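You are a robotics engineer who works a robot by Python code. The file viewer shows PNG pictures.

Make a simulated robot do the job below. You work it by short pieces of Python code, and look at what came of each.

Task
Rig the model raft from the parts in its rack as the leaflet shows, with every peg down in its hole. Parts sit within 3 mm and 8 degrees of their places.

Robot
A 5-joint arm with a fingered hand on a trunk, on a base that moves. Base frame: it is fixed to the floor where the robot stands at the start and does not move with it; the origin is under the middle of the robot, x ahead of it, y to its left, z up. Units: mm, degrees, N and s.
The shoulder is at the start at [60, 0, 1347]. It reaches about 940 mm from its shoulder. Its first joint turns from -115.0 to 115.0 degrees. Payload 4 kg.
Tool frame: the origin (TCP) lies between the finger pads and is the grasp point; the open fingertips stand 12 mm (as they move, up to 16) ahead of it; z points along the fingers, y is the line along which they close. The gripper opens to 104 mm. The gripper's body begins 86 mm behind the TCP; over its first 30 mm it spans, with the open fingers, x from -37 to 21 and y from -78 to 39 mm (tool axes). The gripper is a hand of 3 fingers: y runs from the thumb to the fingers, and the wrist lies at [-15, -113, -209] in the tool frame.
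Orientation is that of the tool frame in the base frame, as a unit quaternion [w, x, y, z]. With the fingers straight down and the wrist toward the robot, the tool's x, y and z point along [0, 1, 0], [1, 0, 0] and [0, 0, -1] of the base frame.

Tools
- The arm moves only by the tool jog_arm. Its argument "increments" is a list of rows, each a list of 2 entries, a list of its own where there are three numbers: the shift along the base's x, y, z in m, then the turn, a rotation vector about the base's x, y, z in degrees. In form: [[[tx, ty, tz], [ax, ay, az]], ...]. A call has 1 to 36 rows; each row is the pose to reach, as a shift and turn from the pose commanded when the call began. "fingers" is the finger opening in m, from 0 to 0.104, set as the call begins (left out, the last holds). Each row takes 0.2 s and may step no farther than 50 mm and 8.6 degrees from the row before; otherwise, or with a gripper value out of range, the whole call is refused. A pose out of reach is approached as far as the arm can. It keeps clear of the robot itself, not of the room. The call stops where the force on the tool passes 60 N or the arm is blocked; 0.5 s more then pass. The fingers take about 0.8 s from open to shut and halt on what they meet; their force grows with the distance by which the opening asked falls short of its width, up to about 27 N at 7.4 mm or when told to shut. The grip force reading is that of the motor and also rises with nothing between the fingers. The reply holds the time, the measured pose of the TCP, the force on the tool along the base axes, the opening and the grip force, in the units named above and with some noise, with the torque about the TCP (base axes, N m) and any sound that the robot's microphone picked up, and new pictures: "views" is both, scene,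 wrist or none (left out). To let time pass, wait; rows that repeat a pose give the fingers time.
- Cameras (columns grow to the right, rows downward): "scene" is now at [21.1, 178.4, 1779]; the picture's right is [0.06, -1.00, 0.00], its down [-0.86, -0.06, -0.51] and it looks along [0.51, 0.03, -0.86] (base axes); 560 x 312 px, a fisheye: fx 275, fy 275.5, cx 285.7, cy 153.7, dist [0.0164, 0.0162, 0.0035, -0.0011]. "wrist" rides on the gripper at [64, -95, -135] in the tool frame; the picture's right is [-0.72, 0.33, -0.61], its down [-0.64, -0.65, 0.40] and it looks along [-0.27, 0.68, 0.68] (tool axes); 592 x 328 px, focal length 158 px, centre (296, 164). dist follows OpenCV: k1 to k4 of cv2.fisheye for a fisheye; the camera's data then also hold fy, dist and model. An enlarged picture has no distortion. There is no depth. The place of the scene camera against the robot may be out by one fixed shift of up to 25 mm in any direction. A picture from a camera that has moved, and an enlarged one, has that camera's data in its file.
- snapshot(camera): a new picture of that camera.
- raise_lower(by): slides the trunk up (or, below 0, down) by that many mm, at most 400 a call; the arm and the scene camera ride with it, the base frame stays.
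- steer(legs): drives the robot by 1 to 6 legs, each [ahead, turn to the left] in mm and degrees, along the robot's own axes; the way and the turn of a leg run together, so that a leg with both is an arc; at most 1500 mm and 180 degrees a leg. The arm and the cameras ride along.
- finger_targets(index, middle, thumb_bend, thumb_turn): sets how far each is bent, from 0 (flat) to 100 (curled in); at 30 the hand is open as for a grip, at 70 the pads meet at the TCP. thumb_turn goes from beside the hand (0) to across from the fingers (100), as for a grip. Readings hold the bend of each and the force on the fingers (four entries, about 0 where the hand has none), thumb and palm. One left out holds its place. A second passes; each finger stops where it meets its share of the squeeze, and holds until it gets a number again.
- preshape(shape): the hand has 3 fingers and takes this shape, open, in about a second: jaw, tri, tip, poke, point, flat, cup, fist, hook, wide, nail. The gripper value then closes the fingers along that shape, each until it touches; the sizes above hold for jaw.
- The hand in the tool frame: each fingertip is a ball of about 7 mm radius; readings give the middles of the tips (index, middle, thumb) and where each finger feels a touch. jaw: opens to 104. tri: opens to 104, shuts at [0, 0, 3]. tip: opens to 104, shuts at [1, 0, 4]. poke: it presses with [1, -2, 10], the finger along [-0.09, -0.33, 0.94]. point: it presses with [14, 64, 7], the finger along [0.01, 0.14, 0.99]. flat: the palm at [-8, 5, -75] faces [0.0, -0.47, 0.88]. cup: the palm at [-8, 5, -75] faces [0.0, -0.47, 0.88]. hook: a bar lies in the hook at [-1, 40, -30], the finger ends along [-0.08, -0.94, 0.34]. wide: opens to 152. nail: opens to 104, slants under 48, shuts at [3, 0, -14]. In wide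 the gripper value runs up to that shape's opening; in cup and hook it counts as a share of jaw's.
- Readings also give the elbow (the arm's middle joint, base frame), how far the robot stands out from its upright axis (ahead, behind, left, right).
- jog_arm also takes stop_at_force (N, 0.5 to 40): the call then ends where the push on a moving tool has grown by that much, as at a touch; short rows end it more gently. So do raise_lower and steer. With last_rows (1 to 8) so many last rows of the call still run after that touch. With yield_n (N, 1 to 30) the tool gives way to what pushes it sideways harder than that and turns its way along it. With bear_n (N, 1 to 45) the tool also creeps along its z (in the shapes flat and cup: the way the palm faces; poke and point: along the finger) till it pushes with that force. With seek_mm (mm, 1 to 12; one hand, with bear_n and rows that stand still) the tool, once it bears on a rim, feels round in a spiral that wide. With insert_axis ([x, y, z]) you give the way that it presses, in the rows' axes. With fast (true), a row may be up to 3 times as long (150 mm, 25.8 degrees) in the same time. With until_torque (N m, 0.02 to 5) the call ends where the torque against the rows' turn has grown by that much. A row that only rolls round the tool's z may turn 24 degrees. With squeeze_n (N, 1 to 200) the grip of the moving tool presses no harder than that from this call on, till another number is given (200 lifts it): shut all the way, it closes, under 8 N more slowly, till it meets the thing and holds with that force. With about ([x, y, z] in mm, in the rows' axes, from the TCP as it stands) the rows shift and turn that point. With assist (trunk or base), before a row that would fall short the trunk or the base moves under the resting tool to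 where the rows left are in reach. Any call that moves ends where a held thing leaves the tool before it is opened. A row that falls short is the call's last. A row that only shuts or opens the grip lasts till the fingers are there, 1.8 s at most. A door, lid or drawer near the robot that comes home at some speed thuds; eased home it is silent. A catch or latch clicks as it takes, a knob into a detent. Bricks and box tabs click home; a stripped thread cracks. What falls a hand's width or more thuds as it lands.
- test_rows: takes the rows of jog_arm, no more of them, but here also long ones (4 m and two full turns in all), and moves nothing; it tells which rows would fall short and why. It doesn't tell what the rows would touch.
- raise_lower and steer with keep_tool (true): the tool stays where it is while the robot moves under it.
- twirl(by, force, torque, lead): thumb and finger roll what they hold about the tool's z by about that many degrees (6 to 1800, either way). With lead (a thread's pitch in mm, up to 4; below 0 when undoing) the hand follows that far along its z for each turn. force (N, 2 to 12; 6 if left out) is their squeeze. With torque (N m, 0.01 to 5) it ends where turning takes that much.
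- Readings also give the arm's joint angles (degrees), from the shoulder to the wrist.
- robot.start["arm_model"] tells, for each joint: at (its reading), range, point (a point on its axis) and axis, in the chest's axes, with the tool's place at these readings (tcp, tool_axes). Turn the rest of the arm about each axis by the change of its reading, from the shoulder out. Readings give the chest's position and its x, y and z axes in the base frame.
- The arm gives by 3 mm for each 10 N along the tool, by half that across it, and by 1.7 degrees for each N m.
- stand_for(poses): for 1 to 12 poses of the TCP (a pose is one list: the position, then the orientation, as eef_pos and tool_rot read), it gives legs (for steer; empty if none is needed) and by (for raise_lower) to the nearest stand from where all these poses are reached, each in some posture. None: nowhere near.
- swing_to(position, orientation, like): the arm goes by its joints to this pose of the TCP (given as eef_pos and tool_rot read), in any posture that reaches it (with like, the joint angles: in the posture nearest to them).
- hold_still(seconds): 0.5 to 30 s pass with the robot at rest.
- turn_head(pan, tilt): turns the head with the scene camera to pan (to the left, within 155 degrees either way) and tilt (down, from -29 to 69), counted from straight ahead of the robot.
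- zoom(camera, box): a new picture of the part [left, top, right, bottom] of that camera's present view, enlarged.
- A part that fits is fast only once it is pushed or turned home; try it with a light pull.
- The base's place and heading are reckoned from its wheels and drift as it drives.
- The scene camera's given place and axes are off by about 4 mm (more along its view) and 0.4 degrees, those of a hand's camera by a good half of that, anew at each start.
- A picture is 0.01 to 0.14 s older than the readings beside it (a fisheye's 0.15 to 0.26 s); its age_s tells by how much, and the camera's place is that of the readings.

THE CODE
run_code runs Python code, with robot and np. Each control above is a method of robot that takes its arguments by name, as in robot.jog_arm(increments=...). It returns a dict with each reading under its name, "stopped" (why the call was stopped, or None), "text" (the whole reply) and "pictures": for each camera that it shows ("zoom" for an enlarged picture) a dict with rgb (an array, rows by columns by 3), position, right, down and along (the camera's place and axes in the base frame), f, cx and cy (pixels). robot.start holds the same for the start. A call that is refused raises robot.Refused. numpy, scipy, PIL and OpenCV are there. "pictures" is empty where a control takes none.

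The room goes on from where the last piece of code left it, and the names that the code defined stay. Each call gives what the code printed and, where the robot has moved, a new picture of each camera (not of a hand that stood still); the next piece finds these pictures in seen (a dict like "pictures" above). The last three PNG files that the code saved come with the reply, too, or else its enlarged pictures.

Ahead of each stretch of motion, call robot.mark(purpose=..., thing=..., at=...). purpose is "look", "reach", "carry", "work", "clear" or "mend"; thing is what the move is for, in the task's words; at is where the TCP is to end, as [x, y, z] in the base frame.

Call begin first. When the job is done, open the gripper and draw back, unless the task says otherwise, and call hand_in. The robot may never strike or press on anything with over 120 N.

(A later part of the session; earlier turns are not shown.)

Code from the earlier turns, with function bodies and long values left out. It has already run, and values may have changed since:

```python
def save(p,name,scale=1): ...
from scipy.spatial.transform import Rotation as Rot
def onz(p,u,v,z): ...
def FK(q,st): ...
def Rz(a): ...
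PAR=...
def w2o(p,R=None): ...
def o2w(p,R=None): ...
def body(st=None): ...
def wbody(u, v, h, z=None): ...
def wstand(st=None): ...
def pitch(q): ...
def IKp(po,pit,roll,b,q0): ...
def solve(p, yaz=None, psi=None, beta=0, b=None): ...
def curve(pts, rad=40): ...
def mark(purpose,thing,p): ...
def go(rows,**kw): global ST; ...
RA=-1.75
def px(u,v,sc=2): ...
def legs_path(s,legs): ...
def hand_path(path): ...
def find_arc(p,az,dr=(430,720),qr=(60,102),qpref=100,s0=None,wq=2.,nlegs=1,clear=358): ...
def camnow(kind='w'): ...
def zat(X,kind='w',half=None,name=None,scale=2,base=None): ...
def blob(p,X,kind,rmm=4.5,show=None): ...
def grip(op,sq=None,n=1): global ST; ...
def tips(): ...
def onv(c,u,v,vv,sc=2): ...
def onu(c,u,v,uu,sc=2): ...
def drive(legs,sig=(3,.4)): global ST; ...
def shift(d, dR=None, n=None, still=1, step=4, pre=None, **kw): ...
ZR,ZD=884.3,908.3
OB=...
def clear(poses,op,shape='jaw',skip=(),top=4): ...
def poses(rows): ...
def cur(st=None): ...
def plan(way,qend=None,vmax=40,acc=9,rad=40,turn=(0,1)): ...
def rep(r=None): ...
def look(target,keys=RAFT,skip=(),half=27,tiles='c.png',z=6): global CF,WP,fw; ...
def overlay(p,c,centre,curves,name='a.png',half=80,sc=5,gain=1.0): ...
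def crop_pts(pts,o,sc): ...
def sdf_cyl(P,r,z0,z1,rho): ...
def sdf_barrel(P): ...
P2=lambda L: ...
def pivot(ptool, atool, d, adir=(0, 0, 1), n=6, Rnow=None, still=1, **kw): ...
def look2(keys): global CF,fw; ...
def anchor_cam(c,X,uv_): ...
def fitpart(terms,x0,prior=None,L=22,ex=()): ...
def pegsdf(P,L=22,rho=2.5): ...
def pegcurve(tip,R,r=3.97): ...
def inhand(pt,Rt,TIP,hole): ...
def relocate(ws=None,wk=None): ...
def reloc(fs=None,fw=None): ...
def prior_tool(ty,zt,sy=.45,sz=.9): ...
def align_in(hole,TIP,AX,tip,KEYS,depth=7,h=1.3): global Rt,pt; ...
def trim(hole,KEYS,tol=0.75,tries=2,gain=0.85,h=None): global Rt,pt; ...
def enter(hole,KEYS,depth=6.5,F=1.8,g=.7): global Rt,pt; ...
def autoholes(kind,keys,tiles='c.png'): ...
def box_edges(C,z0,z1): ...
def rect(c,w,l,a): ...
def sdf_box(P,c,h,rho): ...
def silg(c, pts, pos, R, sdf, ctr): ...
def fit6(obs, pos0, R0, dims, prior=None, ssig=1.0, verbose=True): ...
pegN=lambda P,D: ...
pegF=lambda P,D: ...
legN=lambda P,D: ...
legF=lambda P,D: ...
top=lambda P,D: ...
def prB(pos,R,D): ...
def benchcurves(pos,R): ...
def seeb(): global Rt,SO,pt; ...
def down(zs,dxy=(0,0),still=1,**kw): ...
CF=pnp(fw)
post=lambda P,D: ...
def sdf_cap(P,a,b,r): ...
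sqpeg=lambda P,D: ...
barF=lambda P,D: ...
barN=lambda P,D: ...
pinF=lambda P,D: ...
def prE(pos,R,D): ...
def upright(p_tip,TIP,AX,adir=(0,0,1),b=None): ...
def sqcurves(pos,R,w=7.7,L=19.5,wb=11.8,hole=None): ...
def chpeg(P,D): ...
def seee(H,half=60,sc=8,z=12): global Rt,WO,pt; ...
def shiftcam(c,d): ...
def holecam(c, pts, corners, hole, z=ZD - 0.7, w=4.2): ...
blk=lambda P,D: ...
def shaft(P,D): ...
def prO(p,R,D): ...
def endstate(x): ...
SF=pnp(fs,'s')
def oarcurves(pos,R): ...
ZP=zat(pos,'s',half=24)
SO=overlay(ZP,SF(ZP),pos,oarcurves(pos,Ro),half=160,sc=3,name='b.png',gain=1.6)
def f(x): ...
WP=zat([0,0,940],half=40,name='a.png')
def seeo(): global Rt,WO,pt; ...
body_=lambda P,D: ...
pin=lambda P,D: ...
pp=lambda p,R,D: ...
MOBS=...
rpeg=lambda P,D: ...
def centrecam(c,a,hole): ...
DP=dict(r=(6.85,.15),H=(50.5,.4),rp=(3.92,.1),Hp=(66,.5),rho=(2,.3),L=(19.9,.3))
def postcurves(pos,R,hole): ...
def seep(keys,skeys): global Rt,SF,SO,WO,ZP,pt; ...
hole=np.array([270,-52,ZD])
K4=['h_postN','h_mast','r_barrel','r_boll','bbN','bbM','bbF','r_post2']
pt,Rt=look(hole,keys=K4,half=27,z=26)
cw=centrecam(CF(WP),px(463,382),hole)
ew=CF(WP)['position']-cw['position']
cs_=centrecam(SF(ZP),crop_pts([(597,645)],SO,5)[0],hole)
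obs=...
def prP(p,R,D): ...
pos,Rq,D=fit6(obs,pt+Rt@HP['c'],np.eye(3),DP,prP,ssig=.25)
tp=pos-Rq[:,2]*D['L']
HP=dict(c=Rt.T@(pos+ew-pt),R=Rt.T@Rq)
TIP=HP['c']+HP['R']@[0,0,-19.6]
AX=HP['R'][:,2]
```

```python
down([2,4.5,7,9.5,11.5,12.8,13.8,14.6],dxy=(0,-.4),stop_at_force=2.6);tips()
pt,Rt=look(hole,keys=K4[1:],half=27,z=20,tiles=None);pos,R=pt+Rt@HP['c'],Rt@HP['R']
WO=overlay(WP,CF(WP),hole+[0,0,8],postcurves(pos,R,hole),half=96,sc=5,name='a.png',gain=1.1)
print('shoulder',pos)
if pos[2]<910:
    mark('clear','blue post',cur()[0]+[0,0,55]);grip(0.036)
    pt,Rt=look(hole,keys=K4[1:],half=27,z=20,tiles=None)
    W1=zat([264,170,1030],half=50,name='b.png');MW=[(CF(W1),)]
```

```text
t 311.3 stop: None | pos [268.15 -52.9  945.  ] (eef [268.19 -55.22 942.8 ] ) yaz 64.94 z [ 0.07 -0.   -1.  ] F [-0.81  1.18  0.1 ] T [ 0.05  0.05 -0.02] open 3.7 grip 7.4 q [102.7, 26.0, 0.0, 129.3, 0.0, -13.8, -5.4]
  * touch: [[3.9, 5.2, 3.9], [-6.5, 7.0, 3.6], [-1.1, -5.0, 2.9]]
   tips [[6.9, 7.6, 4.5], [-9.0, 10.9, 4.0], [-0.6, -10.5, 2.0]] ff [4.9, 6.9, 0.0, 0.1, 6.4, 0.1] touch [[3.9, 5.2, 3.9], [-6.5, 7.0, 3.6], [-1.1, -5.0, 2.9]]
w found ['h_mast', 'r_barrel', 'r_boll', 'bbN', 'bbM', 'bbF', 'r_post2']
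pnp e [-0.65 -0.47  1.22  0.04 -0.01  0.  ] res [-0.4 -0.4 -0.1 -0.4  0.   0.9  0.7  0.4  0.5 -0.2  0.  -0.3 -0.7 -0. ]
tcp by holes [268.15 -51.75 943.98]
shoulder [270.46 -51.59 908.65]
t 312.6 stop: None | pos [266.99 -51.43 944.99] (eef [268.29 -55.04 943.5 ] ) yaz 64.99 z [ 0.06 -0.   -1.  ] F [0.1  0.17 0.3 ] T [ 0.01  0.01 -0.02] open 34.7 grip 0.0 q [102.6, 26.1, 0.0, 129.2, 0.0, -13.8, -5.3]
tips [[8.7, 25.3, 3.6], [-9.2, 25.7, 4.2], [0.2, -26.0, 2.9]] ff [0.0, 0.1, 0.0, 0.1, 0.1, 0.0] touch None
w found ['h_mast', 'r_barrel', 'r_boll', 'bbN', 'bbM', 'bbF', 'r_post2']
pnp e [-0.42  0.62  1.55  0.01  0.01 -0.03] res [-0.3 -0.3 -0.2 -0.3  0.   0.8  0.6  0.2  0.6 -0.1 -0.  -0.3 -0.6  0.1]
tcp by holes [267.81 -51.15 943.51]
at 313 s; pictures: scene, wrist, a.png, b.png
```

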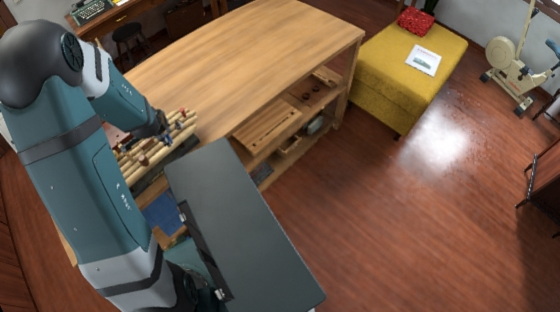

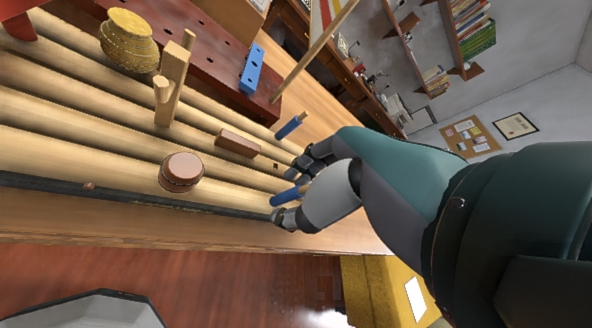

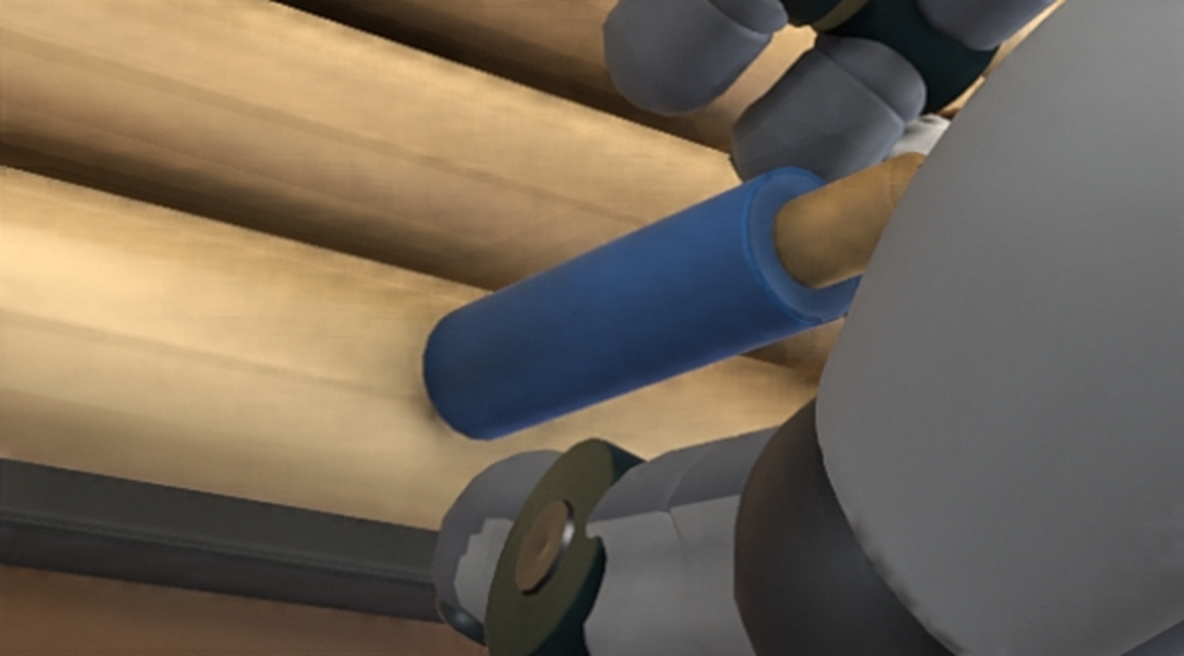

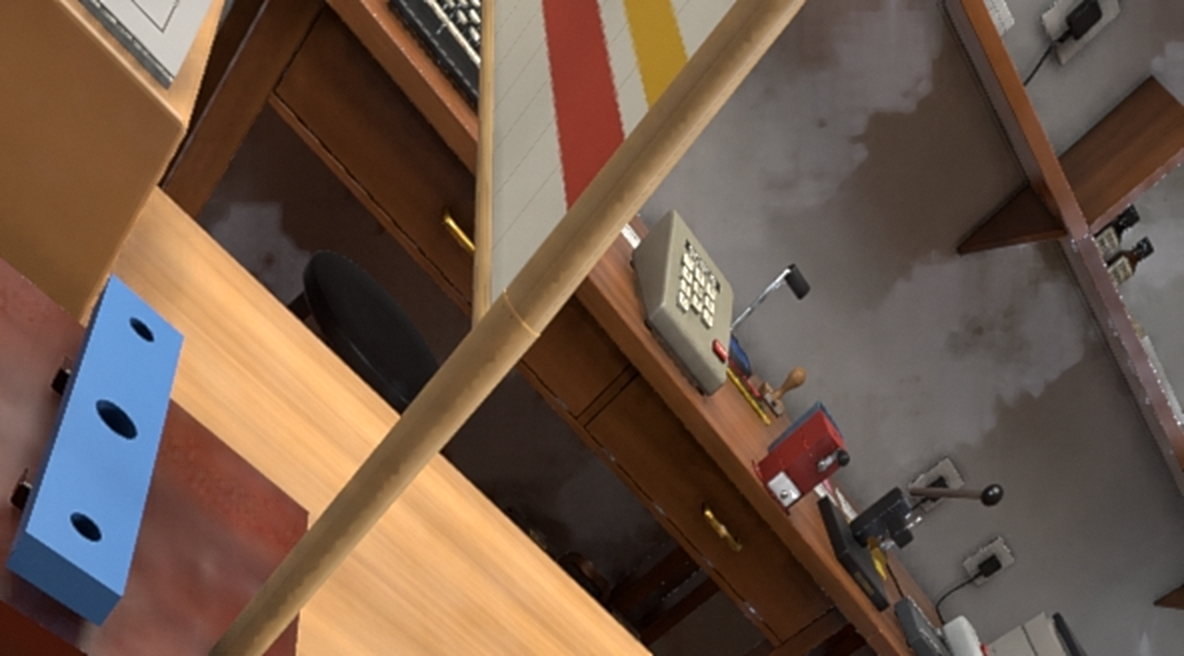

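```python
obs=[(CF(WP),P2([(745,181),(620,233),(495,290),(450,311),(428,340),(423,375),(435,412),(465,436),(490,439),(600,397),(740,352),(840,318),(770,170),(795,167)]),body_,[0,0,25],.15,0)]
pos,Rq,D=fit6(obs,hole,np.eye(3),dict(r=(6.87,.05),H=(50.2,.2)),lambda p,R,D:(p[:2]-hole[:2])/.25)
OB['postN']=[((270,-52,910),(270,-52,953),7),((270,-52,950),(270,-52,971),4)]
c=CF(W1)
for nm,a in (('FL',(112,275)),('FR',(183,336)),('NR',(123,596)),('NL',(24,533))): print(nm,onz(c,*px(*a),904.5))
print('thick',onv(c,8,566,128),onv(c,100,626,127.5))
MOBS.append((c,P2([(215,648),(310,527),(420,392),(470,330),(262,654),(300,610),(440,452),(530,345)]),P2([(510,280),(570,208),(650,108),(735,3),(552,320),(640,208),(720,108),(800,6)]),P2([(503,295),(537,333)])))
low=lambda P,D:sdf_cyl(P,D['r'],0,130,.3)
def up(P,D):
    a=np.radians(D['a']);return sdf_cap(P,[0,0,D['zj']],[0,200*np.sin(a),D['zj']+200*np.cos(a)],D['r2'])
boom=lambda P,D:sdf_cap(P,[0,0,D['zb']],[0,200,D['zb']+200*np.tan(np.radians(D['ab']))],D['rb'])
obs=[(MOBS[0][0],MOBS[0][1],low,[0,0,60],.2,0),(MOBS[0][0],MOBS[0][2],boom,[0,30,115],.3,0),(c,MOBS[1][1],low,[0,0,60],.25,0),(c,MOBS[1][2],up,[0,8,150],.25,0),(c,P2([(474,290),(476,180),(481,20),(492,290),(493,180),(495,20)]),boom,[0,60,118],.3,0)]
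DM=dict(r=(6,.3),zj=(120,2),a=(14,4),r2=(5.5,.5),zb=(114,4),ab=(5,5),rb=(3.5,.5))
posM,RM,DMf=fit6(obs,np.array([264,158,ZR]),Rz(RA),DM,lambda p,R,D:np.r_[(p[2]-ZR)/.1,R[:2,2]/.02])
print([onv(c,*a,posM[1]+1) for a in [(503,295),(537,333)]])
```

```text
pos [269.9  -51.95 908.68] rot [ 0.04 -0.04 -0.  ] sd [0.22 0.14 0.42 0.38 0.7  8.  ] scene off [ 0. -0. -0.] {'r': np.float64(6.9), 'H': np.float64(50.23)}
    [ 0.01  0.25  0.07 -0.02 -0.17 -0.05  0.14  0.08  0.04 -0.35  0.02  0.22  0.02 -0.03]
    prior [-0.4  0.2]
FL [200.51 263.35 904.5 ]
FR [225.82 263.09 904.5 ]
NR [222.58 128.04 904.5 ]
NL [196.24 127.27 904.5 ]
thick [197.06 128.   893.23] [222.2  127.5  893.13]
pos [264.55 154.91 884.34] rot [-2.69 -0.07  3.74] sd [0.19 0.12 0.1  0.1  0.14 0.17] scene off [ 0. -0. -0.] {'r': np.float64(5.92), 'zj': np.float64(120.33), 'a': np.float64(3.51), 'r2': np.float64(5.42), 'zb': np.float64(109.21), 'ab': np.float64(11.35), 'rb': np.float64(2.39)}
    [-0.01  0.03 -0.03 -0.03  0.06  0.02 -0.03 -0.06 -0.43 -0.07]
    [ 0.74 -0.24 -0.27  0.35]
    [-0.35  0.33  0.23  0.28 -0.31 -0.27  0.46  0.07]
    [ 0.77  0.1  -0.24 -0.7   0.79  0.17 -0.11 -0.59]
    [-0.25 -0.13 -0.02 -0.11 -0.22  0.12]
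    prior [ 0.4 -0.1  2.3]
[array([ 256.78,  155.91, 1007.11]), array([ 268.19,  155.91, 1007.05])]
at 313 s; pictures: none, as the robot has not moved
```

```python
BB=np.array([211.4,195.8,904.5]);yb=-1.5
OB['mast']=[((264.5,155,884),(264.5,160.5,1005),6.5),((264.5,160.5,1005),(266,200,1160),6),((266,200,1160),(268,270,1240),5),((264,160,995),(271,400,1030),4)]
p0=cur()[0]
p1=BB+[-2,0,22];q,R,psi,e=solve(p1,yaz=90+yb);print(q,psi)
rows=plan([p0+[0,0,62]],None,vmax=30,acc=8);clear(poses(rows),36,'tri',top=3);go(rows)
mark('reach','blue bench',BB+[-2,0,-14])
ST=robot.preshape(shape='wide');rep();tips()
pm=np.array([205,60,1008]);rows=plan([pm,np.r_[p1[:2]-[4,0],985],p1],q,vmax=36,acc=7,rad=[50,40],turn=(0,.55))
clear(poses(rows),152,'jaw',top=5)
```

```text
[ 87.31  52.97   0.    78.63   0.    10.32 -15.79] -9.665896634806131
rows 5 ikerr 0.0 qmin [103.  17. 129. -13.  -5.] qmax [103.  25. 129.  -4.  -5.]
clear [('postN', (10.3, 'thumb')), ('anchor', (13.2, 'middle')), ('deck', (25.0, 'index'))]
t 314.1 stop: None | pos [ 267.    -52.84 1006.09] (eef [ 266.34  -55.98 1005.1 ] ) yaz 64.98 z [ 0.07 -0.   -1.  ] F [0.49 0.64 0.6 ] T [0.   0.   0.02] open 34.7 grip 0.0 q [102.5, 16.6, 0.0, 129.0, 0.0, -4.0, -5.2]
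t 315.0 stop: None | pos [ 266.95  -53.16 1006.41] (eef [ 266.42  -56.26 1005.3 ] ) yaz 64.97 z [ 0.07 -0.   -1.  ] F [-0.48  0.17 -0.5 ] T [0.   0.02 0.01] open 147.3 grip 0.1 q [102.5, 16.5, 0.0, 129.0, 0.0, -4.0, -5.2]
   tips [[5.7, 80.0, -13.0], [-10.5, 79.0, -9.6], [-0.5, -82.0, -12.7]] ff [0.0, 0.1, 0.0, 0.0, 0.0, 0.0] touch None
rows 13 ikerr 0.0 qmin [ 87.  17.  79.  -4. -16.] qmax [102.  53. 128.  13.  -5.]
clear [('blue', (15.6, 'index')), ('mast', (21.4, 'middle')), ('postF', (21.7, 'index')), ('rack', (29.4, 'index')), ('esp', (47.3, 'thumb'))]
at 315 s; pictures: scene, wrist
```

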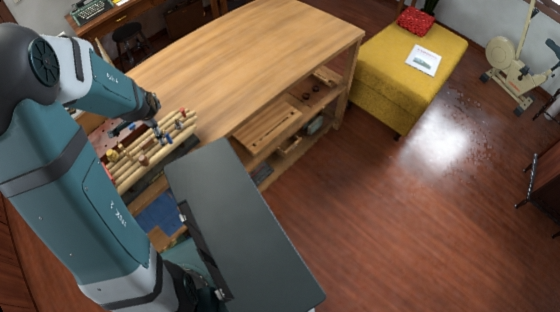

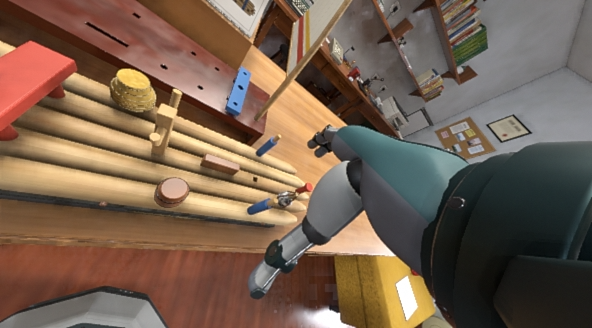

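```python
Rg=R
pg=BB+[0,0,-5]-Rg@[-2.2,-.8,-9];print(pg)
p1=pg+[0,0,20];q,R,psi,e=solve(p1,yaz=90+yb)
rows=plan([pm,np.r_[p1[:2]-[4,0],975],p1],q,vmax=36,acc=7,rad=[50,40],turn=(0,.55))
PS=poses(rows);clear([(p-Rr[:,2]*14,Rr) for p,Rr in PS],152,'jaw',top=5)
go(rows+[rows[-1]]);tips()
BKK=['r_barrel','r_boll','r_post2','r_post1','bbF','bbM','bbN'];PAR['r_post1']=np.array([116.3,233.5,ZR])
pt,Rt=look(BB,keys=BKK,half=60,z=0);print(pt-p1)
print([(pt+Rt@np.array(t)).round(1) for t in ST['fingertips']])
save(camnow('w'),'b.png',2)
```

```text
[210.76 196.62 890.26]
rows 14 ikerr 0.0 qmin [ 88.  17.  79.  -4. -16.] qmax [102.  55. 128.  12.  -5.]
clear [('blue', (14.4, 'index')), ('mast', (25.1, 'middle')), ('rack', (26.9, 'index')), ('postF', (35.6, 'index')), ('esp', (48.8, 'thumb'))]
t 318.1 stop: None | pos [208.68 196.43 910.23] (eef [210.79 193.66 910.2 ] ) yaz 88.52 z [ 0.17 -0.01 -0.98] F [-0.57  0.22 -0.6 ] T [-0.02  0.01 -0.01] open 152.1 grip 0.1 q [87.7, 54.4, 0.0, 78.8, 0.0, 8.9, -16.2]
   tips [[6.2, 82.2, -15.8], [-10.5, 84.0, -13.3], [1.1, -83.5, -15.1]] ff [0.1, 0.0, 0.0, 0.0, 0.1, 0.0] touch None
w found ['r_barrel', 'r_boll', 'r_post2', 'r_post1', 'bbF', 'bbM']
pnp e [ 1.36  0.54  1.04  0.01  0.04 -0.1 ] res [ 1.  -0.3 -1.2  1.1 -0.5  0.3 -0.6 -0.3  0.4 -0.2  0.7 -0.6]
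tcp by holes [210.41 197.26 910.54]
[-0.36  0.65  0.29]
[array([203.6, 279.8, 924.4]), array([220.5, 281.1, 924.9]), array([204.6, 114. , 925.8])]
at 318 s; pictures: scene, wrist, c.png, a.png, b.png
```

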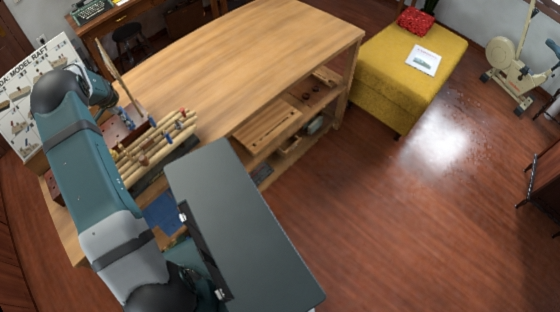

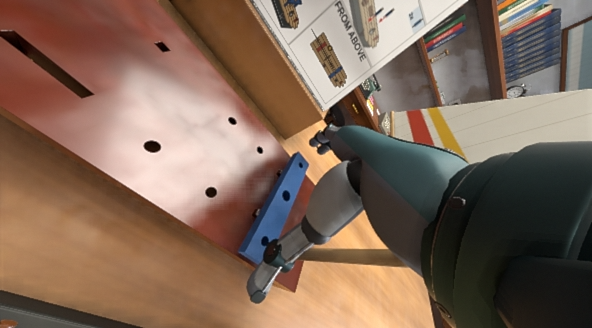

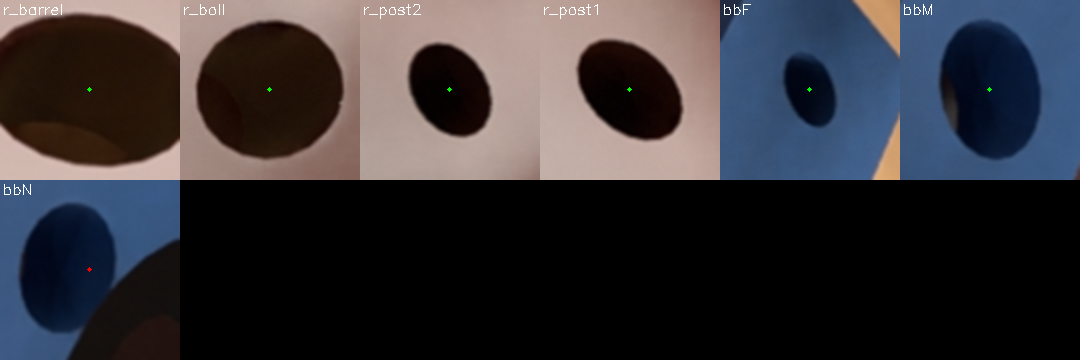

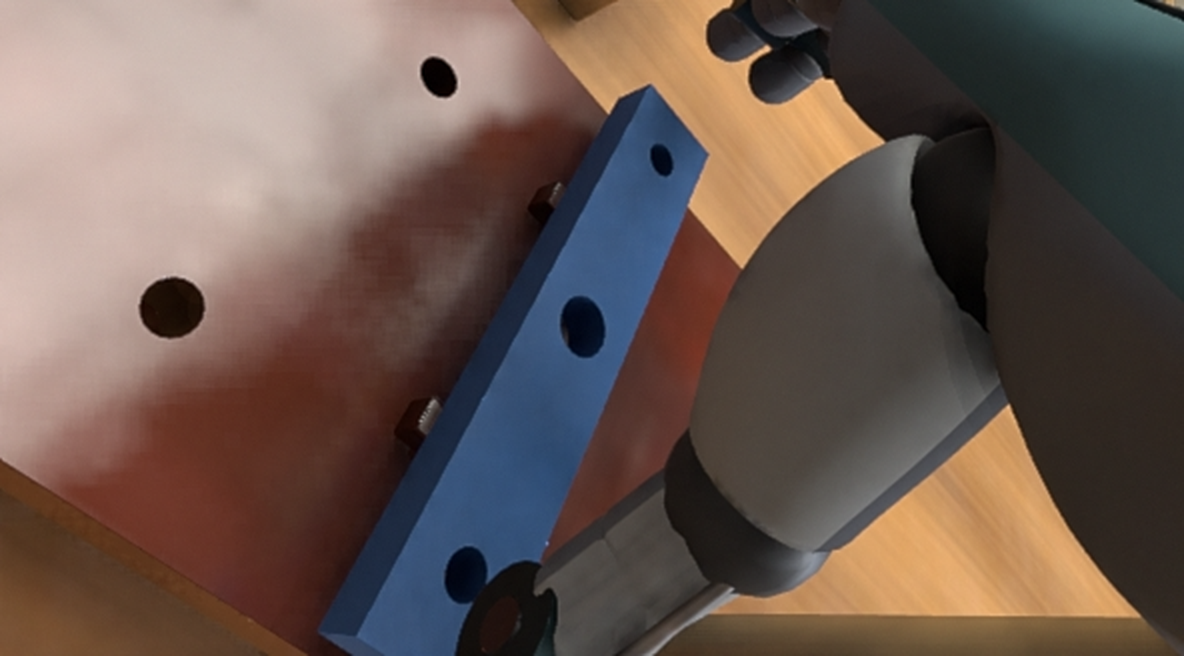

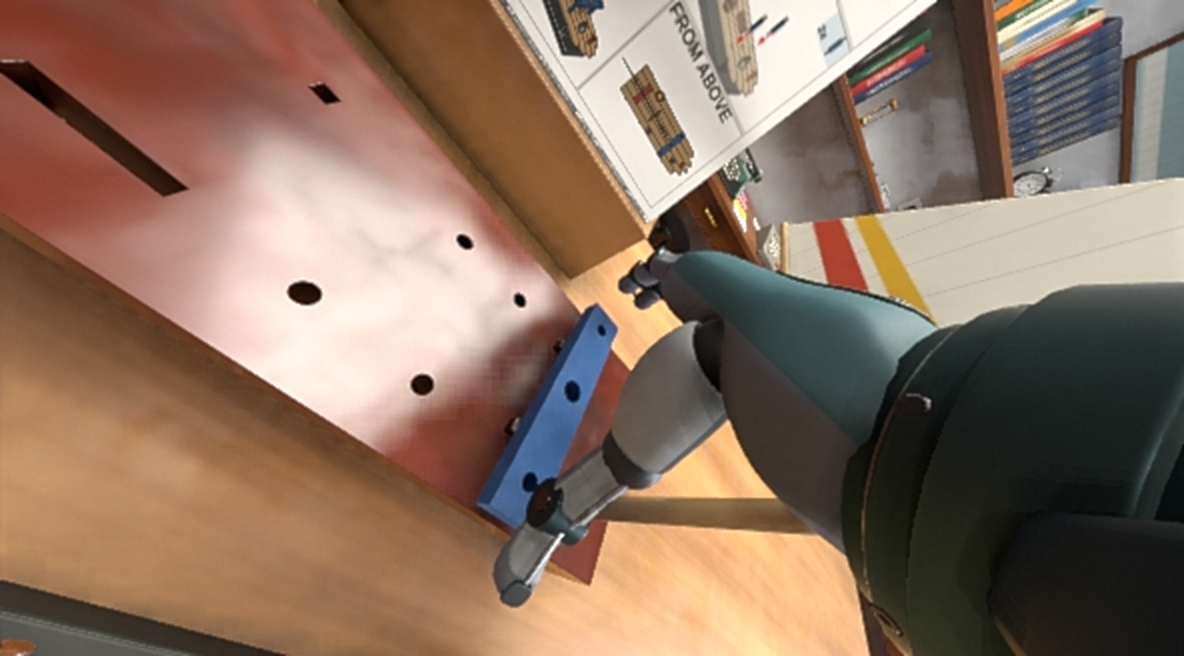

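```python
c=CF(WP)
for nm,a in (('FL',(650,85)),('FR',(708,154)),('NL',(356,639))): print(nm,onz(c,*px(*a),904.5))
print(onu(c,319,631,196.4),onu(c,618,98,200))
pg=np.array([210.9,195.9,893.2]);d=pg-pt
shift(d,pre=[np.r_[d[:2],-6]],n=3,still=1,stop_at_force=3)
BKK=['r_boll','r_post2','r_post1','bbF','bbM']
pt,Rt=look(BB,keys=BKK,half=60,z=0,tiles=None);print(pt-pg)
assert np.abs(pt-pg).max()<2.2
grip(0.0,7,n=2)
pt,Rt=look(BB,keys=BKK,half=60,z=0,tiles=None);print([(pt+Rt@np.array(t)).round(1) for t in ST['fingertips']],[(pt+Rt@np.array(t)).round(1) for t in ST['touch'] if t])
W2=zat([209,128,900],half=27,name='b.png')
```

```text
FL [200.11 263.39 904.5 ]
FR [225.61 263.21 904.5 ]
NL [196.86 128.27 904.5 ]
[196.4  128.48 893.84] [200.   263.9  892.93]
t 319.3 stop: None | pos [210.73 195.42 892.76] (eef [211.21 191.43 891.7 ] ) yaz 88.45 z [ 0.17 -0.01 -0.98] F [ 0.19 -0.46  0.4 ] T [-0.01 -0.03  0.01] open 152.1 grip 0.0 q [87.8, 56.4, 0.0, 78.5, 0.0, 7.2, -16.3]
w found ['r_boll', 'r_post2', 'r_post1', 'bbF', 'bbM']
pnp e [ 0.43  0.56  0.8   0.01 -0.   -0.16] res [-0.2  0.3 -0.4  0.6  0.2  0.   0.1  0.   0.5 -1.1]
tcp by holes [211.75 195.74 892.46]
[ 0.85 -0.16 -0.74]
t 320.6 stop: None | pos [210.41 194.54 892.46] (eef [212.39 192.83 892.3 ] ) yaz 88.40 z [ 0.17 -0.01 -0.98] F [-0.62  0.13  3.  ] T [-0.1   0.03  0.  ] open 138.9 grip 7.2 q [87.8, 56.3, 0.0, 78.5, 0.0, 7.5, -16.3]
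tips [[6.3, 73.8, -7.1], [-11.2, 74.3, -4.8], [0.1, -76.7, -10.0]] ff [3.9, 1.2, 0.0, 0.0, 5.3, 0.0] touch [[6.4, 68.3, -13.2], [-11.2, 68.5, -4.9], [0.2, -68.2, -11.4]]
w found ['r_boll', 'r_post2', 'r_post1', 'bbF', 'bbM']
pnp e [ 1.42 -0.68  0.3   0.02  0.12 -0.61] res [-1.9  0.8 -0.6  2.2  1.7  0.6  0.  -1.6  1.3 -4.9]
tcp by holes [211.4  195.87 893.99]
[array([205.5, 269.9, 899.2]), array([223.1, 270. , 900.1]), array([207.8, 119.3, 904.5])] [array([204.2, 264.4, 905.2]), array([223. , 264.2, 900.2]), array([207.7, 127.8, 905.7])]
at 321 s; pictures: scene, wrist, a.png, b.png
```

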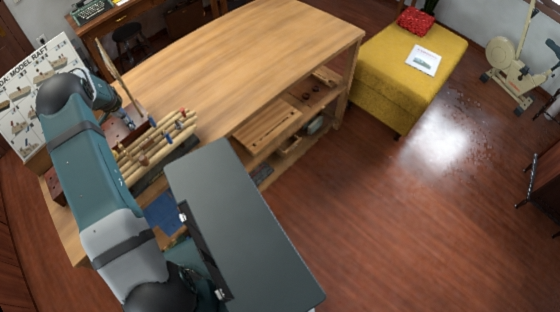

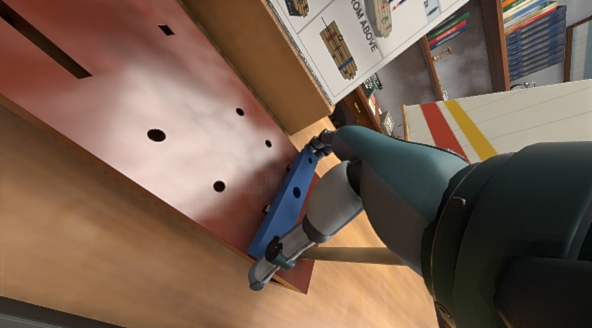

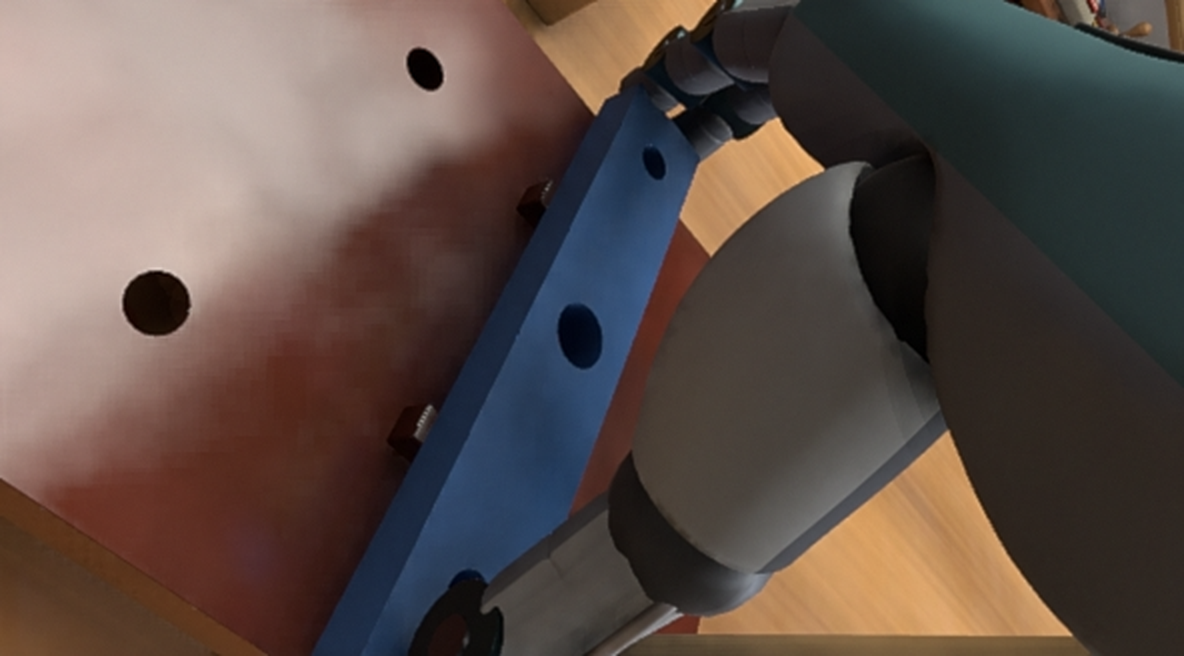

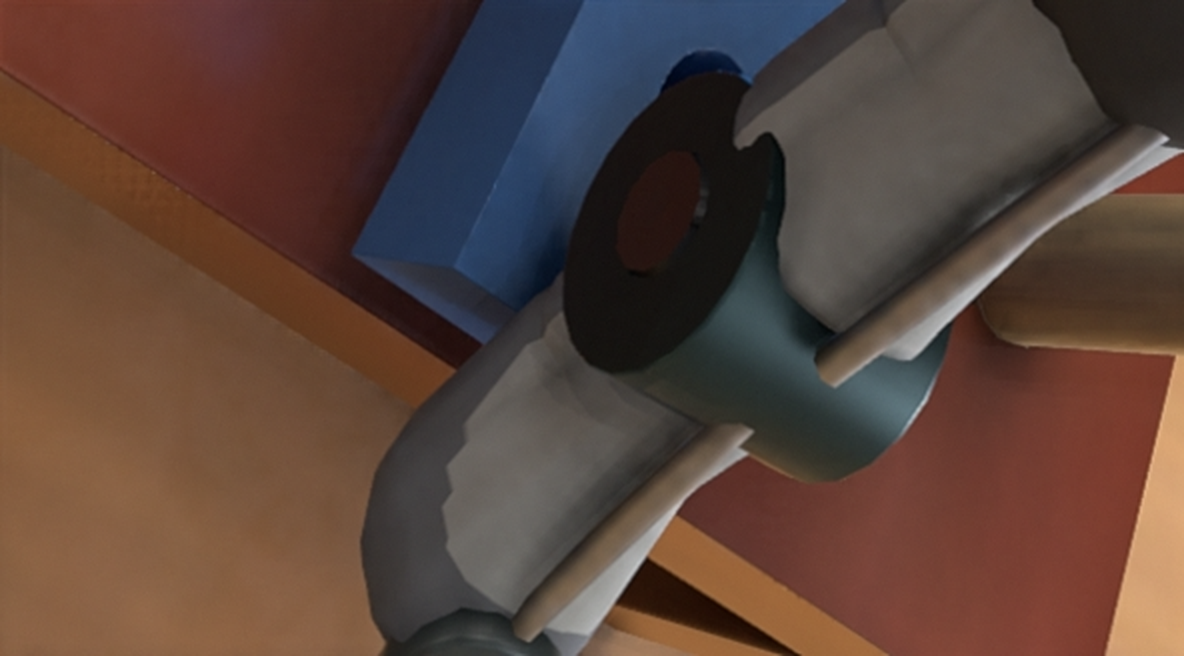

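```python
mark('carry','blue bench',[270,0,ZD+50])
down([-1.5,-3,-4.5,-6],still=2);tips()
BKK=['r_boll','r_post2','r_post1']
pt,Rt=look(BB,keys=BKK,half=60,z=0,tiles=None);print([(pt+Rt@np.array(t)).round(1) for t in ST['fingertips']],[(pt+Rt@np.array(t)).round(1) for t in (ST.get('touch') or []) if t])
W2=zat([209,128,900],half=27,name='b.png')
```

```text
t 322.4 stop: None | pos [209.99 196.21 898.84] (eef [211.7  192.65 898.3 ] ) yaz 88.53 z [ 0.17 -0.01 -0.98] F [-0.    0.58  1.8 ] T [-0.08  0.01 -0.04] open 131.9 grip 6.6 q [87.8, 55.8, 0.0, 78.4, 0.0, 8.0, -16.3]
  * mean force: [0.04, -0.28, 1.54]
  * touch: [[6.2, 65.5, -11.8], [-10.9, 66.1, -4.2], [0.9, -69.6, -5.2]]
   tips [[6.4, 71.7, -5.5], [-11.3, 71.8, -4.1], [1.2, -75.9, -6.9]] ff [4.2, 2.4, 0.1, 0.1, 6.0, 0.1] touch [[6.2, 65.5, -11.8], [-10.9, 66.1, -4.2], [0.9, -69.6, -5.2]]
w found ['r_boll', 'r_post2', 'r_post1']
pnp e [ 0.55  0.72  1.06  0.02 -0.02 -0.04] res [ 0.2  0.1 -0.2 -0.1 -0.  -0.1]
tcp by holes [211.18 196.65 898.35]
[array([205.7, 268.5, 902.1]), array([223.4, 268.2, 903.8]), array([206.9, 120.9, 905.5])] [array([204.7, 262.4, 908.4]), array([222.8, 262.5, 903.9]), array([207.7, 127.2, 903.8])]
at 322 s; pictures: scene, wrist, a.png, b.png
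```

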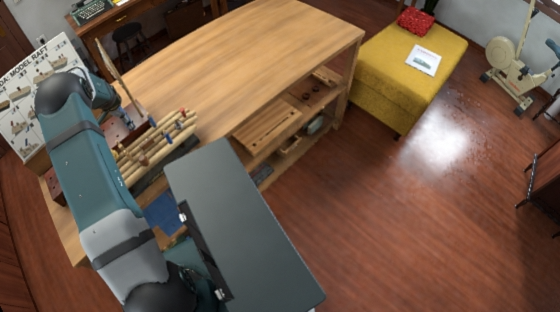

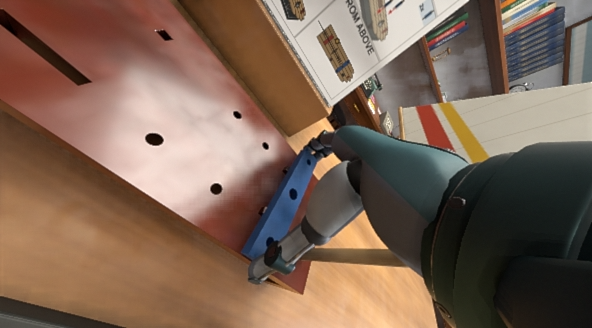

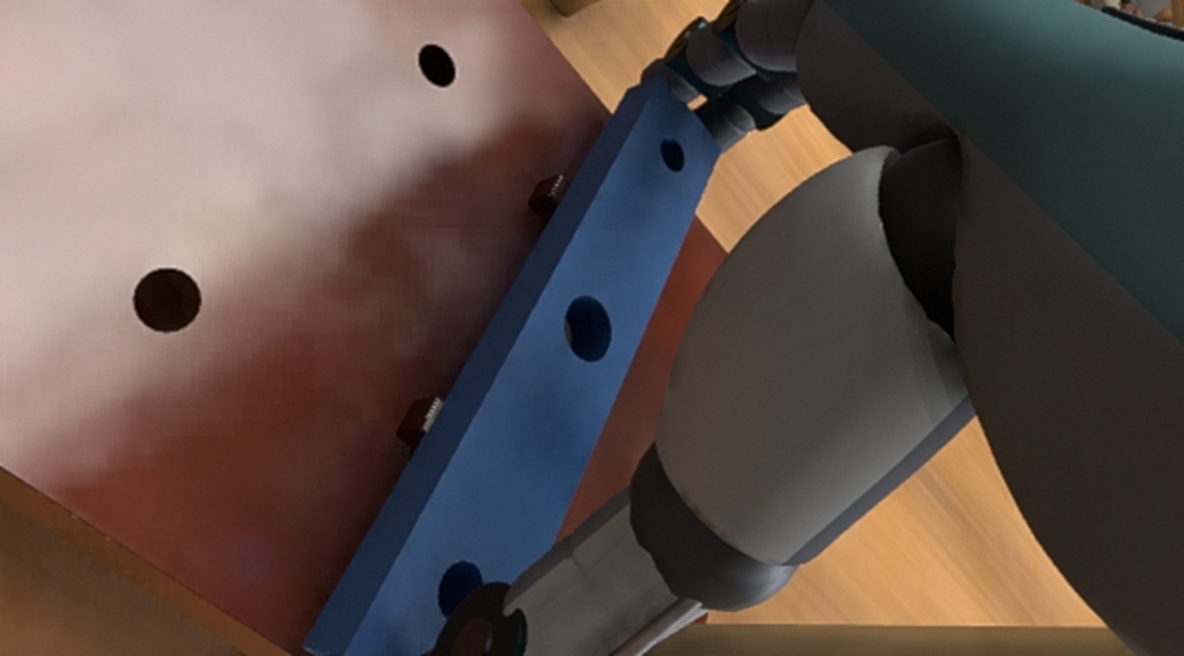

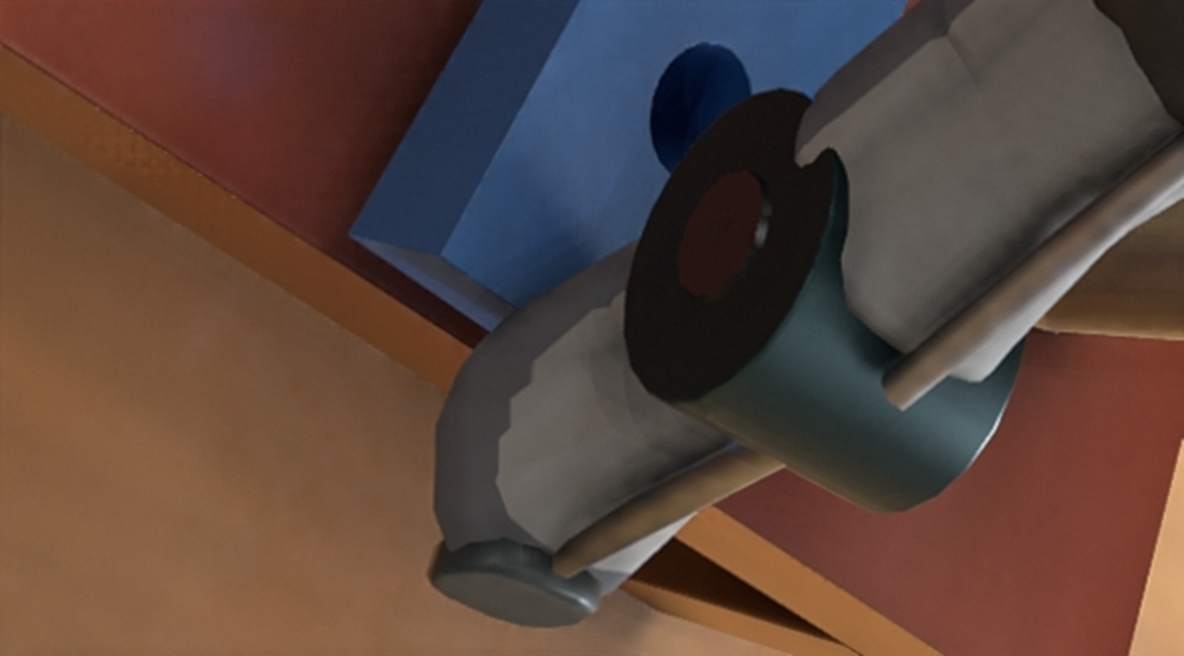

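```python
mark('mend','blue bench',cur()[0]+[0,0,-4])
down([2,3.8],still=0)
grip(0.152)
pt,Rt=look(BB,keys=BKK,half=60,z=0,tiles=None)
for k in ('bbF','bbM'):
    z=zat(PAR[k]);r=blob(z,PAR[k],'w',6.5 if k=='bbM' else 4.5);print(k,onz(CF(z),*r[0],904.5),PAR[k])
s0=wstand();print(s0)
for az in (42,44,46):
    legs,P=find_arc(BB,az,dr=(600,835),qr=(60,100),qpref=88,nlegs=2,clear=368)
    b=wbody(*P[-1]);q,R,yz,e=solve(BB+[0,0,-3],psi=41,b=b);print(q,yz,e);clear([(BB+[0,0,-3],R)],50,'tip',top=5)
```

```text
t 323.1 stop: None | pos [209.03 195.06 898.04] (eef [211.85 190.94 897.2 ] ) yaz 88.49 z [ 0.17 -0.01 -0.98] F [-0.5   1.11  6.6 ] T [-0.21  0.01 -0.01] open 131.5 grip 7.1 q [87.8, 56.0, 0.0, 78.4, 0.0, 7.9, -16.3]
  * touch: [[5.4, 65.6, -12.0], [-11.7, 65.2, -4.2], [1.5, -69.7, -5.8]]
t 324.8 stop: None | pos [209.62 195.01 898.42] (eef [212.38 190.86 897.6 ] ) yaz 88.48 z [ 0.17 -0.01 -0.98] F [ 1.13 -0.44  0.7 ] T [-0.02  0.01 -0.01] open 151.7 grip 0.1 q [87.8, 55.8, 0.0, 78.5, 0.0, 8.0, -16.3]
tips [[5.6, 83.0, -13.8], [-10.8, 82.1, -13.7], [-0.1, -83.9, -15.1]] ff [0.0, 0.0, 0.1, 0.0, 0.0, 0.1] touch None
w found ['r_boll', 'r_post2', 'r_post1']
pnp e [ 1.35  1.13  1.87  0.03 -0.03 -0.07] res [ 0.4  0.1 -0.2  0.1 -0.2 -0.2]
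tcp by holes [211.88 195.97 897.88]
bbF [212.98 245.21 904.5 ] [212.85 248.13 904.44]
bbM [210.8  193.14 904.5 ] [211.47 196.11 904.45]
[ 101.85 -500.61  163.27]
legs [[451.3, 21.5], [63.2, -78.6]] end [-392.44 -420.56  106.14] az,d,q1 [ 42.   835.    64.14] clear 368.0
[66.72 75.03  0.   49.52  0.    2.51 55.31] -1.6194628408109992 4.516922821653095e-13
clear [('mast', (2.6, 'index')), ('blue', (6.4, 'middle')), ('rack', (6.4, 'thumb')), ('esp', (7.9, 'wrist')), ('basket', (21.6, 'wrist'))]
legs [[424.8, 20.2], [43.2, -58.7]] end [-355.08 -433.56  124.72] az,d,q1 [ 44.   835.    80.72] clear 368.0
[83.3  75.03  0.   49.53  0.    2.51 55.31] 0.3749032541733011 1.8185904905076673e-13
clear [('mast', (2.3, 'index')), ('esp', (4.8, 'wrist')), ('rack', (6.4, 'thumb')), ('blue', (7.0, 'middle')), ('basket', (22.4, 'wrist'))]
legs [[400.2, 19.0], [29.9, -40.1]] end [-321.23 -441.62  142.2 ] az,d,q1 [ 46.  835.   96.2] clear 368.0
[98.79 75.03  0.   49.53  0.    2.51 55.32] 2.369450432900635 3.8265930961114523e-13
clear [('esp', (2.1, 'wrist')), ('mast', (2.1, 'index')), ('rack', (6.4, 'thumb')), ('blue', (7.6, 'middle')), ('basket', (23.4, 'wrist'))]
at 325 s; pictures: scene, wrist, a.png
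```

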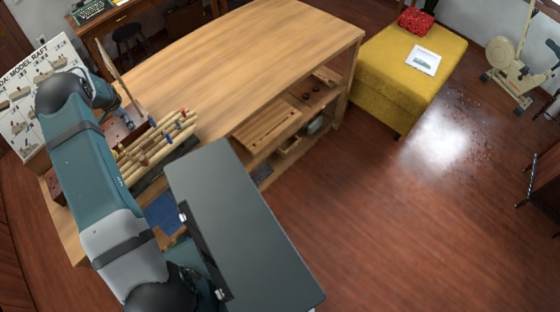

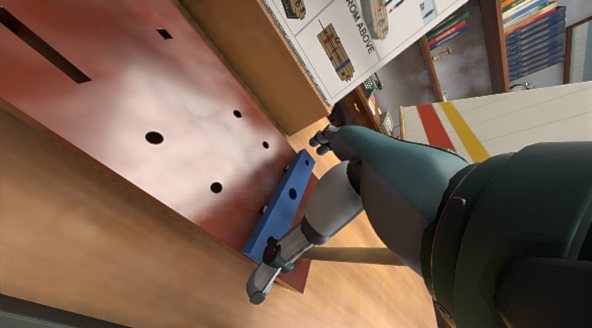

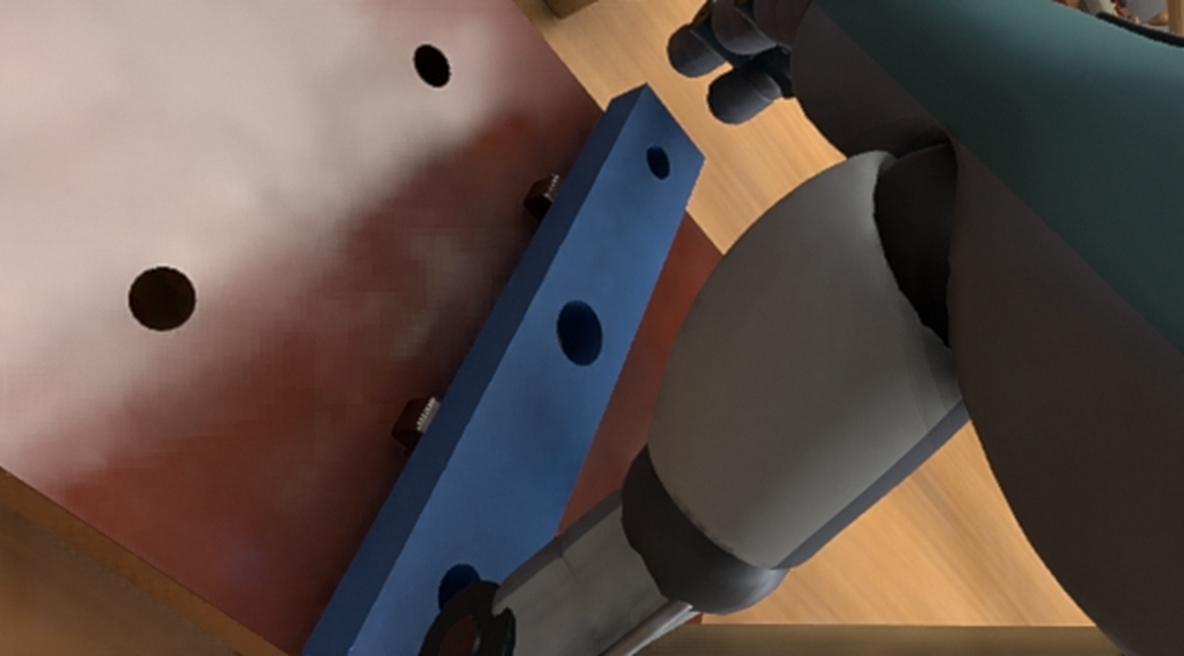

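```python
BB=np.array([210.8,193.1,904.5]);yb=-2.4
for k,dv in (('bbF',52),('bbM',0),('bbN',-52)): PAR[k]=BB+Rz(yb)@[0,dv,0]
OB['blue']=[(tuple(BB+Rz(yb)@[x,-62,-5.8]),tuple(BB+Rz(yb)@[x,62,-5.8]),6) for x in (-7,7)]
p0=cur()[0];pe=np.array([172,5,1022]);q,R,yz,e=solve(pe,psi=41);print(q,yz)
mark('mend','blue bench',pe)
rows=plan([p0+[-6,0,105],pe],q,vmax=36,acc=7,rad=50,turn=(.42,1));PS=poses(rows)
clear([(p-Rr[:,2]*14,Rr) for p,Rr in PS],152,'jaw',top=5)
legs,P=find_arc(BB+[0,10,0],42.5,dr=(600,845),qr=(60,100),qpref=80,nlegs=2,clear=372)
b=wbody(*P[-1]);pgB=BB+[0,10,-3];q,R,yz,e=solve(pgB,psi=41,b=b);print(q,yz,e);clear([(pgB,R)],38,'tip',top=5)
```

```text
[ 92.17  18.25   0.   137.8    0.   -29.    55.31] 30.034621980281518
rows 31 ikerr 0.0 qmin [ 87.  18.  79. -29. -16.] qmax [ 93.  56. 138.  15.  55.]
clear [('blue', (8.2, 'thumb')), ('mast', (12.5, 'middle')), ('rack', (14.4, 'index')), ('esp', (17.6, 'thumb')), ('postF', (40.6, 'middle'))]
legs [[440.7, 23.3], [75.4, -78.0]] end [-393.04 -424.63  108.62] az,d,q1 [ 42.5  845.    66.12] clear 372.0
[68.67 77.67  0.   44.06  0.    5.33 55.31] -1.0895923064414856 5.171684891013477e-13
clear [('blue', (4.5, 'index')), ('rack', (6.4, 'thumb')), ('mast', (7.8, 'index')), ('esp', (13.3, 'wrist')), ('basket', (24.4, 'wrist'))]
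at 325 s; pictures: none, as the robot has not moved
```

```python
def plan2(way,qend=None,vmax=38,acc=8,rad=40,turn=(0,1),wmax=7.5):
    b=body();q0=np.array(ST['joint angles'],float);pc,Rc=w2o(*cur());pf,Rf=FK(q0,b);off=pc-pf
    pts,s=curve([o2w(pc)]+list(way),rad);L=s[-1];qe=q0 if qend is None else qend
    def tt(x): t=np.clip((x/L-turn[0])/(turn[1]-turn[0]),0,1);return t*t*(3-2*t)
    def at(x,q):
        p=w2o([np.interp(x,s,pts[:,j]) for j in range(3)]);t=tt(x)
        q,e=IKp(p-off,pitch(q0)+(pitch(qe)-pitch(q0))*t,q0[6]+(qe[6]-q0[6])*t,b,q);return p,q,e,FK(q,b)[1]
    xs=np.linspace(0,L,41);q=q0;m=[0];Rl=Rf
    for x in xs[1:]:
        p,q,e,R=at(x,q);a=np.degrees(Rot.from_matrix(R@Rl.T).magnitude())*vmax/wmax;Rl=R;m.append(m[-1]+(a**4+(L/40)**4)**.25)
    n=1
    while True:
        k=np.arange(1,n+1);v=np.minimum(np.minimum(k*acc,(n+1-k)*acc),vmax)
        if v.sum()>=m[-1]: break
        n+=1
    rows=[];q=q0;qs=[];err=0
    for x in np.interp(np.cumsum(v)/v.sum()*m[-1],m,xs):
        p,q,e,R=at(x,q);qs.append(q);err=max(err,e)
        rows.append([[float(a) for a in (p-pc)/1000],[float(a) for a in Rot.from_matrix(R@Rf.T).as_rotvec(degrees=True)]])
    qs=np.array(qs);print('rows',len(rows),'ikerr %.1f'%err,'qmin',qs.min(0)[[0,1,3,5,6]].round(),'qmax',qs.max(0)[[0,1,3,5,6]].round())
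    return rows
pe=np.array([178,15,1022]);q,R,yz,e=solve(pe,psi=12);print(q,yz)
rows=plan2([p0+[-8,0,108],pe],q,vmax=36,acc=7,rad=50,turn=(.5,1));PS=poses(rows)
clear([(p-Rr[:,2]*14,Rr) for p,Rr in PS],152,'jaw',top=5)
go(rows)
ST=robot.preshape(shape='tip');rep()
P=legs_path(wstand(),legs);H=hand_path(P);R0=cur()[1];clear([(h,Rz(s[2]-P[0,2])@R0) for h,s in zip(H,P)],98,'tip');print(H[::4].round())
mark('reach','blue bench',pgB)
drive(legs,sig=(10,1.2))
save(camnow('s'),'a.png',2);save(camnow('w'),'b.png',2)
SK=['h_mast','r_basket','r_anch','r_barrel','r_boll','r_redN','r_redF','r_post1','r_post2','bbF','bbN']
fs=autoholes('s',SK,'c.png')
```

```text
[ 91.14  18.18   0.   123.62   0.    -0.44  19.46] 56.67634853448102
rows 14 ikerr 0.0 qmin [ 87.  18.  79.  -1. -16.] qmax [ 92.  55. 124.  15.  19.]
clear [('blue', (8.2, 'thumb')), ('rack', (14.4, 'index')), ('mast', (24.9, 'middle')), ('esp', (28.6, 'thumb')), ('postF', (59.9, 'middle'))]
t 328.1 stop: None | pos [ 177.76   15.62 1019.31] (eef [ 177.94   11.59 1018.  ] ) yaz 56.14 z [-0.17  0.12 -0.98] F [ 0.59 -0.58 -1.2 ] T [-0.03  0.01  0.03] open 151.8 grip 0.0 q [91.7, 18.4, 0.0, 124.5, 0.0, -1.7, 19.6]
t 329.0 stop: None | pos [ 177.89   15.73 1019.12] (eef [ 177.94   11.59 1017.8 ] ) yaz 56.19 z [-0.17  0.12 -0.98] F [ 0.76 -0.1  -0.2 ] T [ 0.03 -0.01  0.03] open 96.2 grip 0.1 q [91.7, 18.4, 0.0, 124.4, 0.0, -1.6, 19.5]
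clear [('esp', (18.0, 'thumb')), ('oar', (38.4, 'thumb')), ('red', (58.5, 'thumb')), ('basket', (59.9, 'index'))]
[[ 178.   16. 1019.]
 [ -36.   54. 1019.]
 [-252.   63. 1019.]
 [-469.   42. 1019.]
 [-259.   53. 1019.]
 [ -65.  -29. 1019.]
 [  72. -188. 1019.]]
t 335.9 stop: None | pos [  74.66 -189.33 1018.33] (eef [  73.89 -192.   1016.9 ] ) yaz 1.47 z [-0.01  0.21 -0.98] F [-0.08 -0.53 -0.7 ] T [-0.01  0.01 -0.01] open 95.3 grip 0.0 q [91.7, 18.4, 0.0, 124.5, 0.0, -1.6, 19.9]
stand [-384.91 -429.82  108.67] clear [373.87]
s found []
at 341 s; pictures: scene, wrist, a.png, b.png, c.png
```

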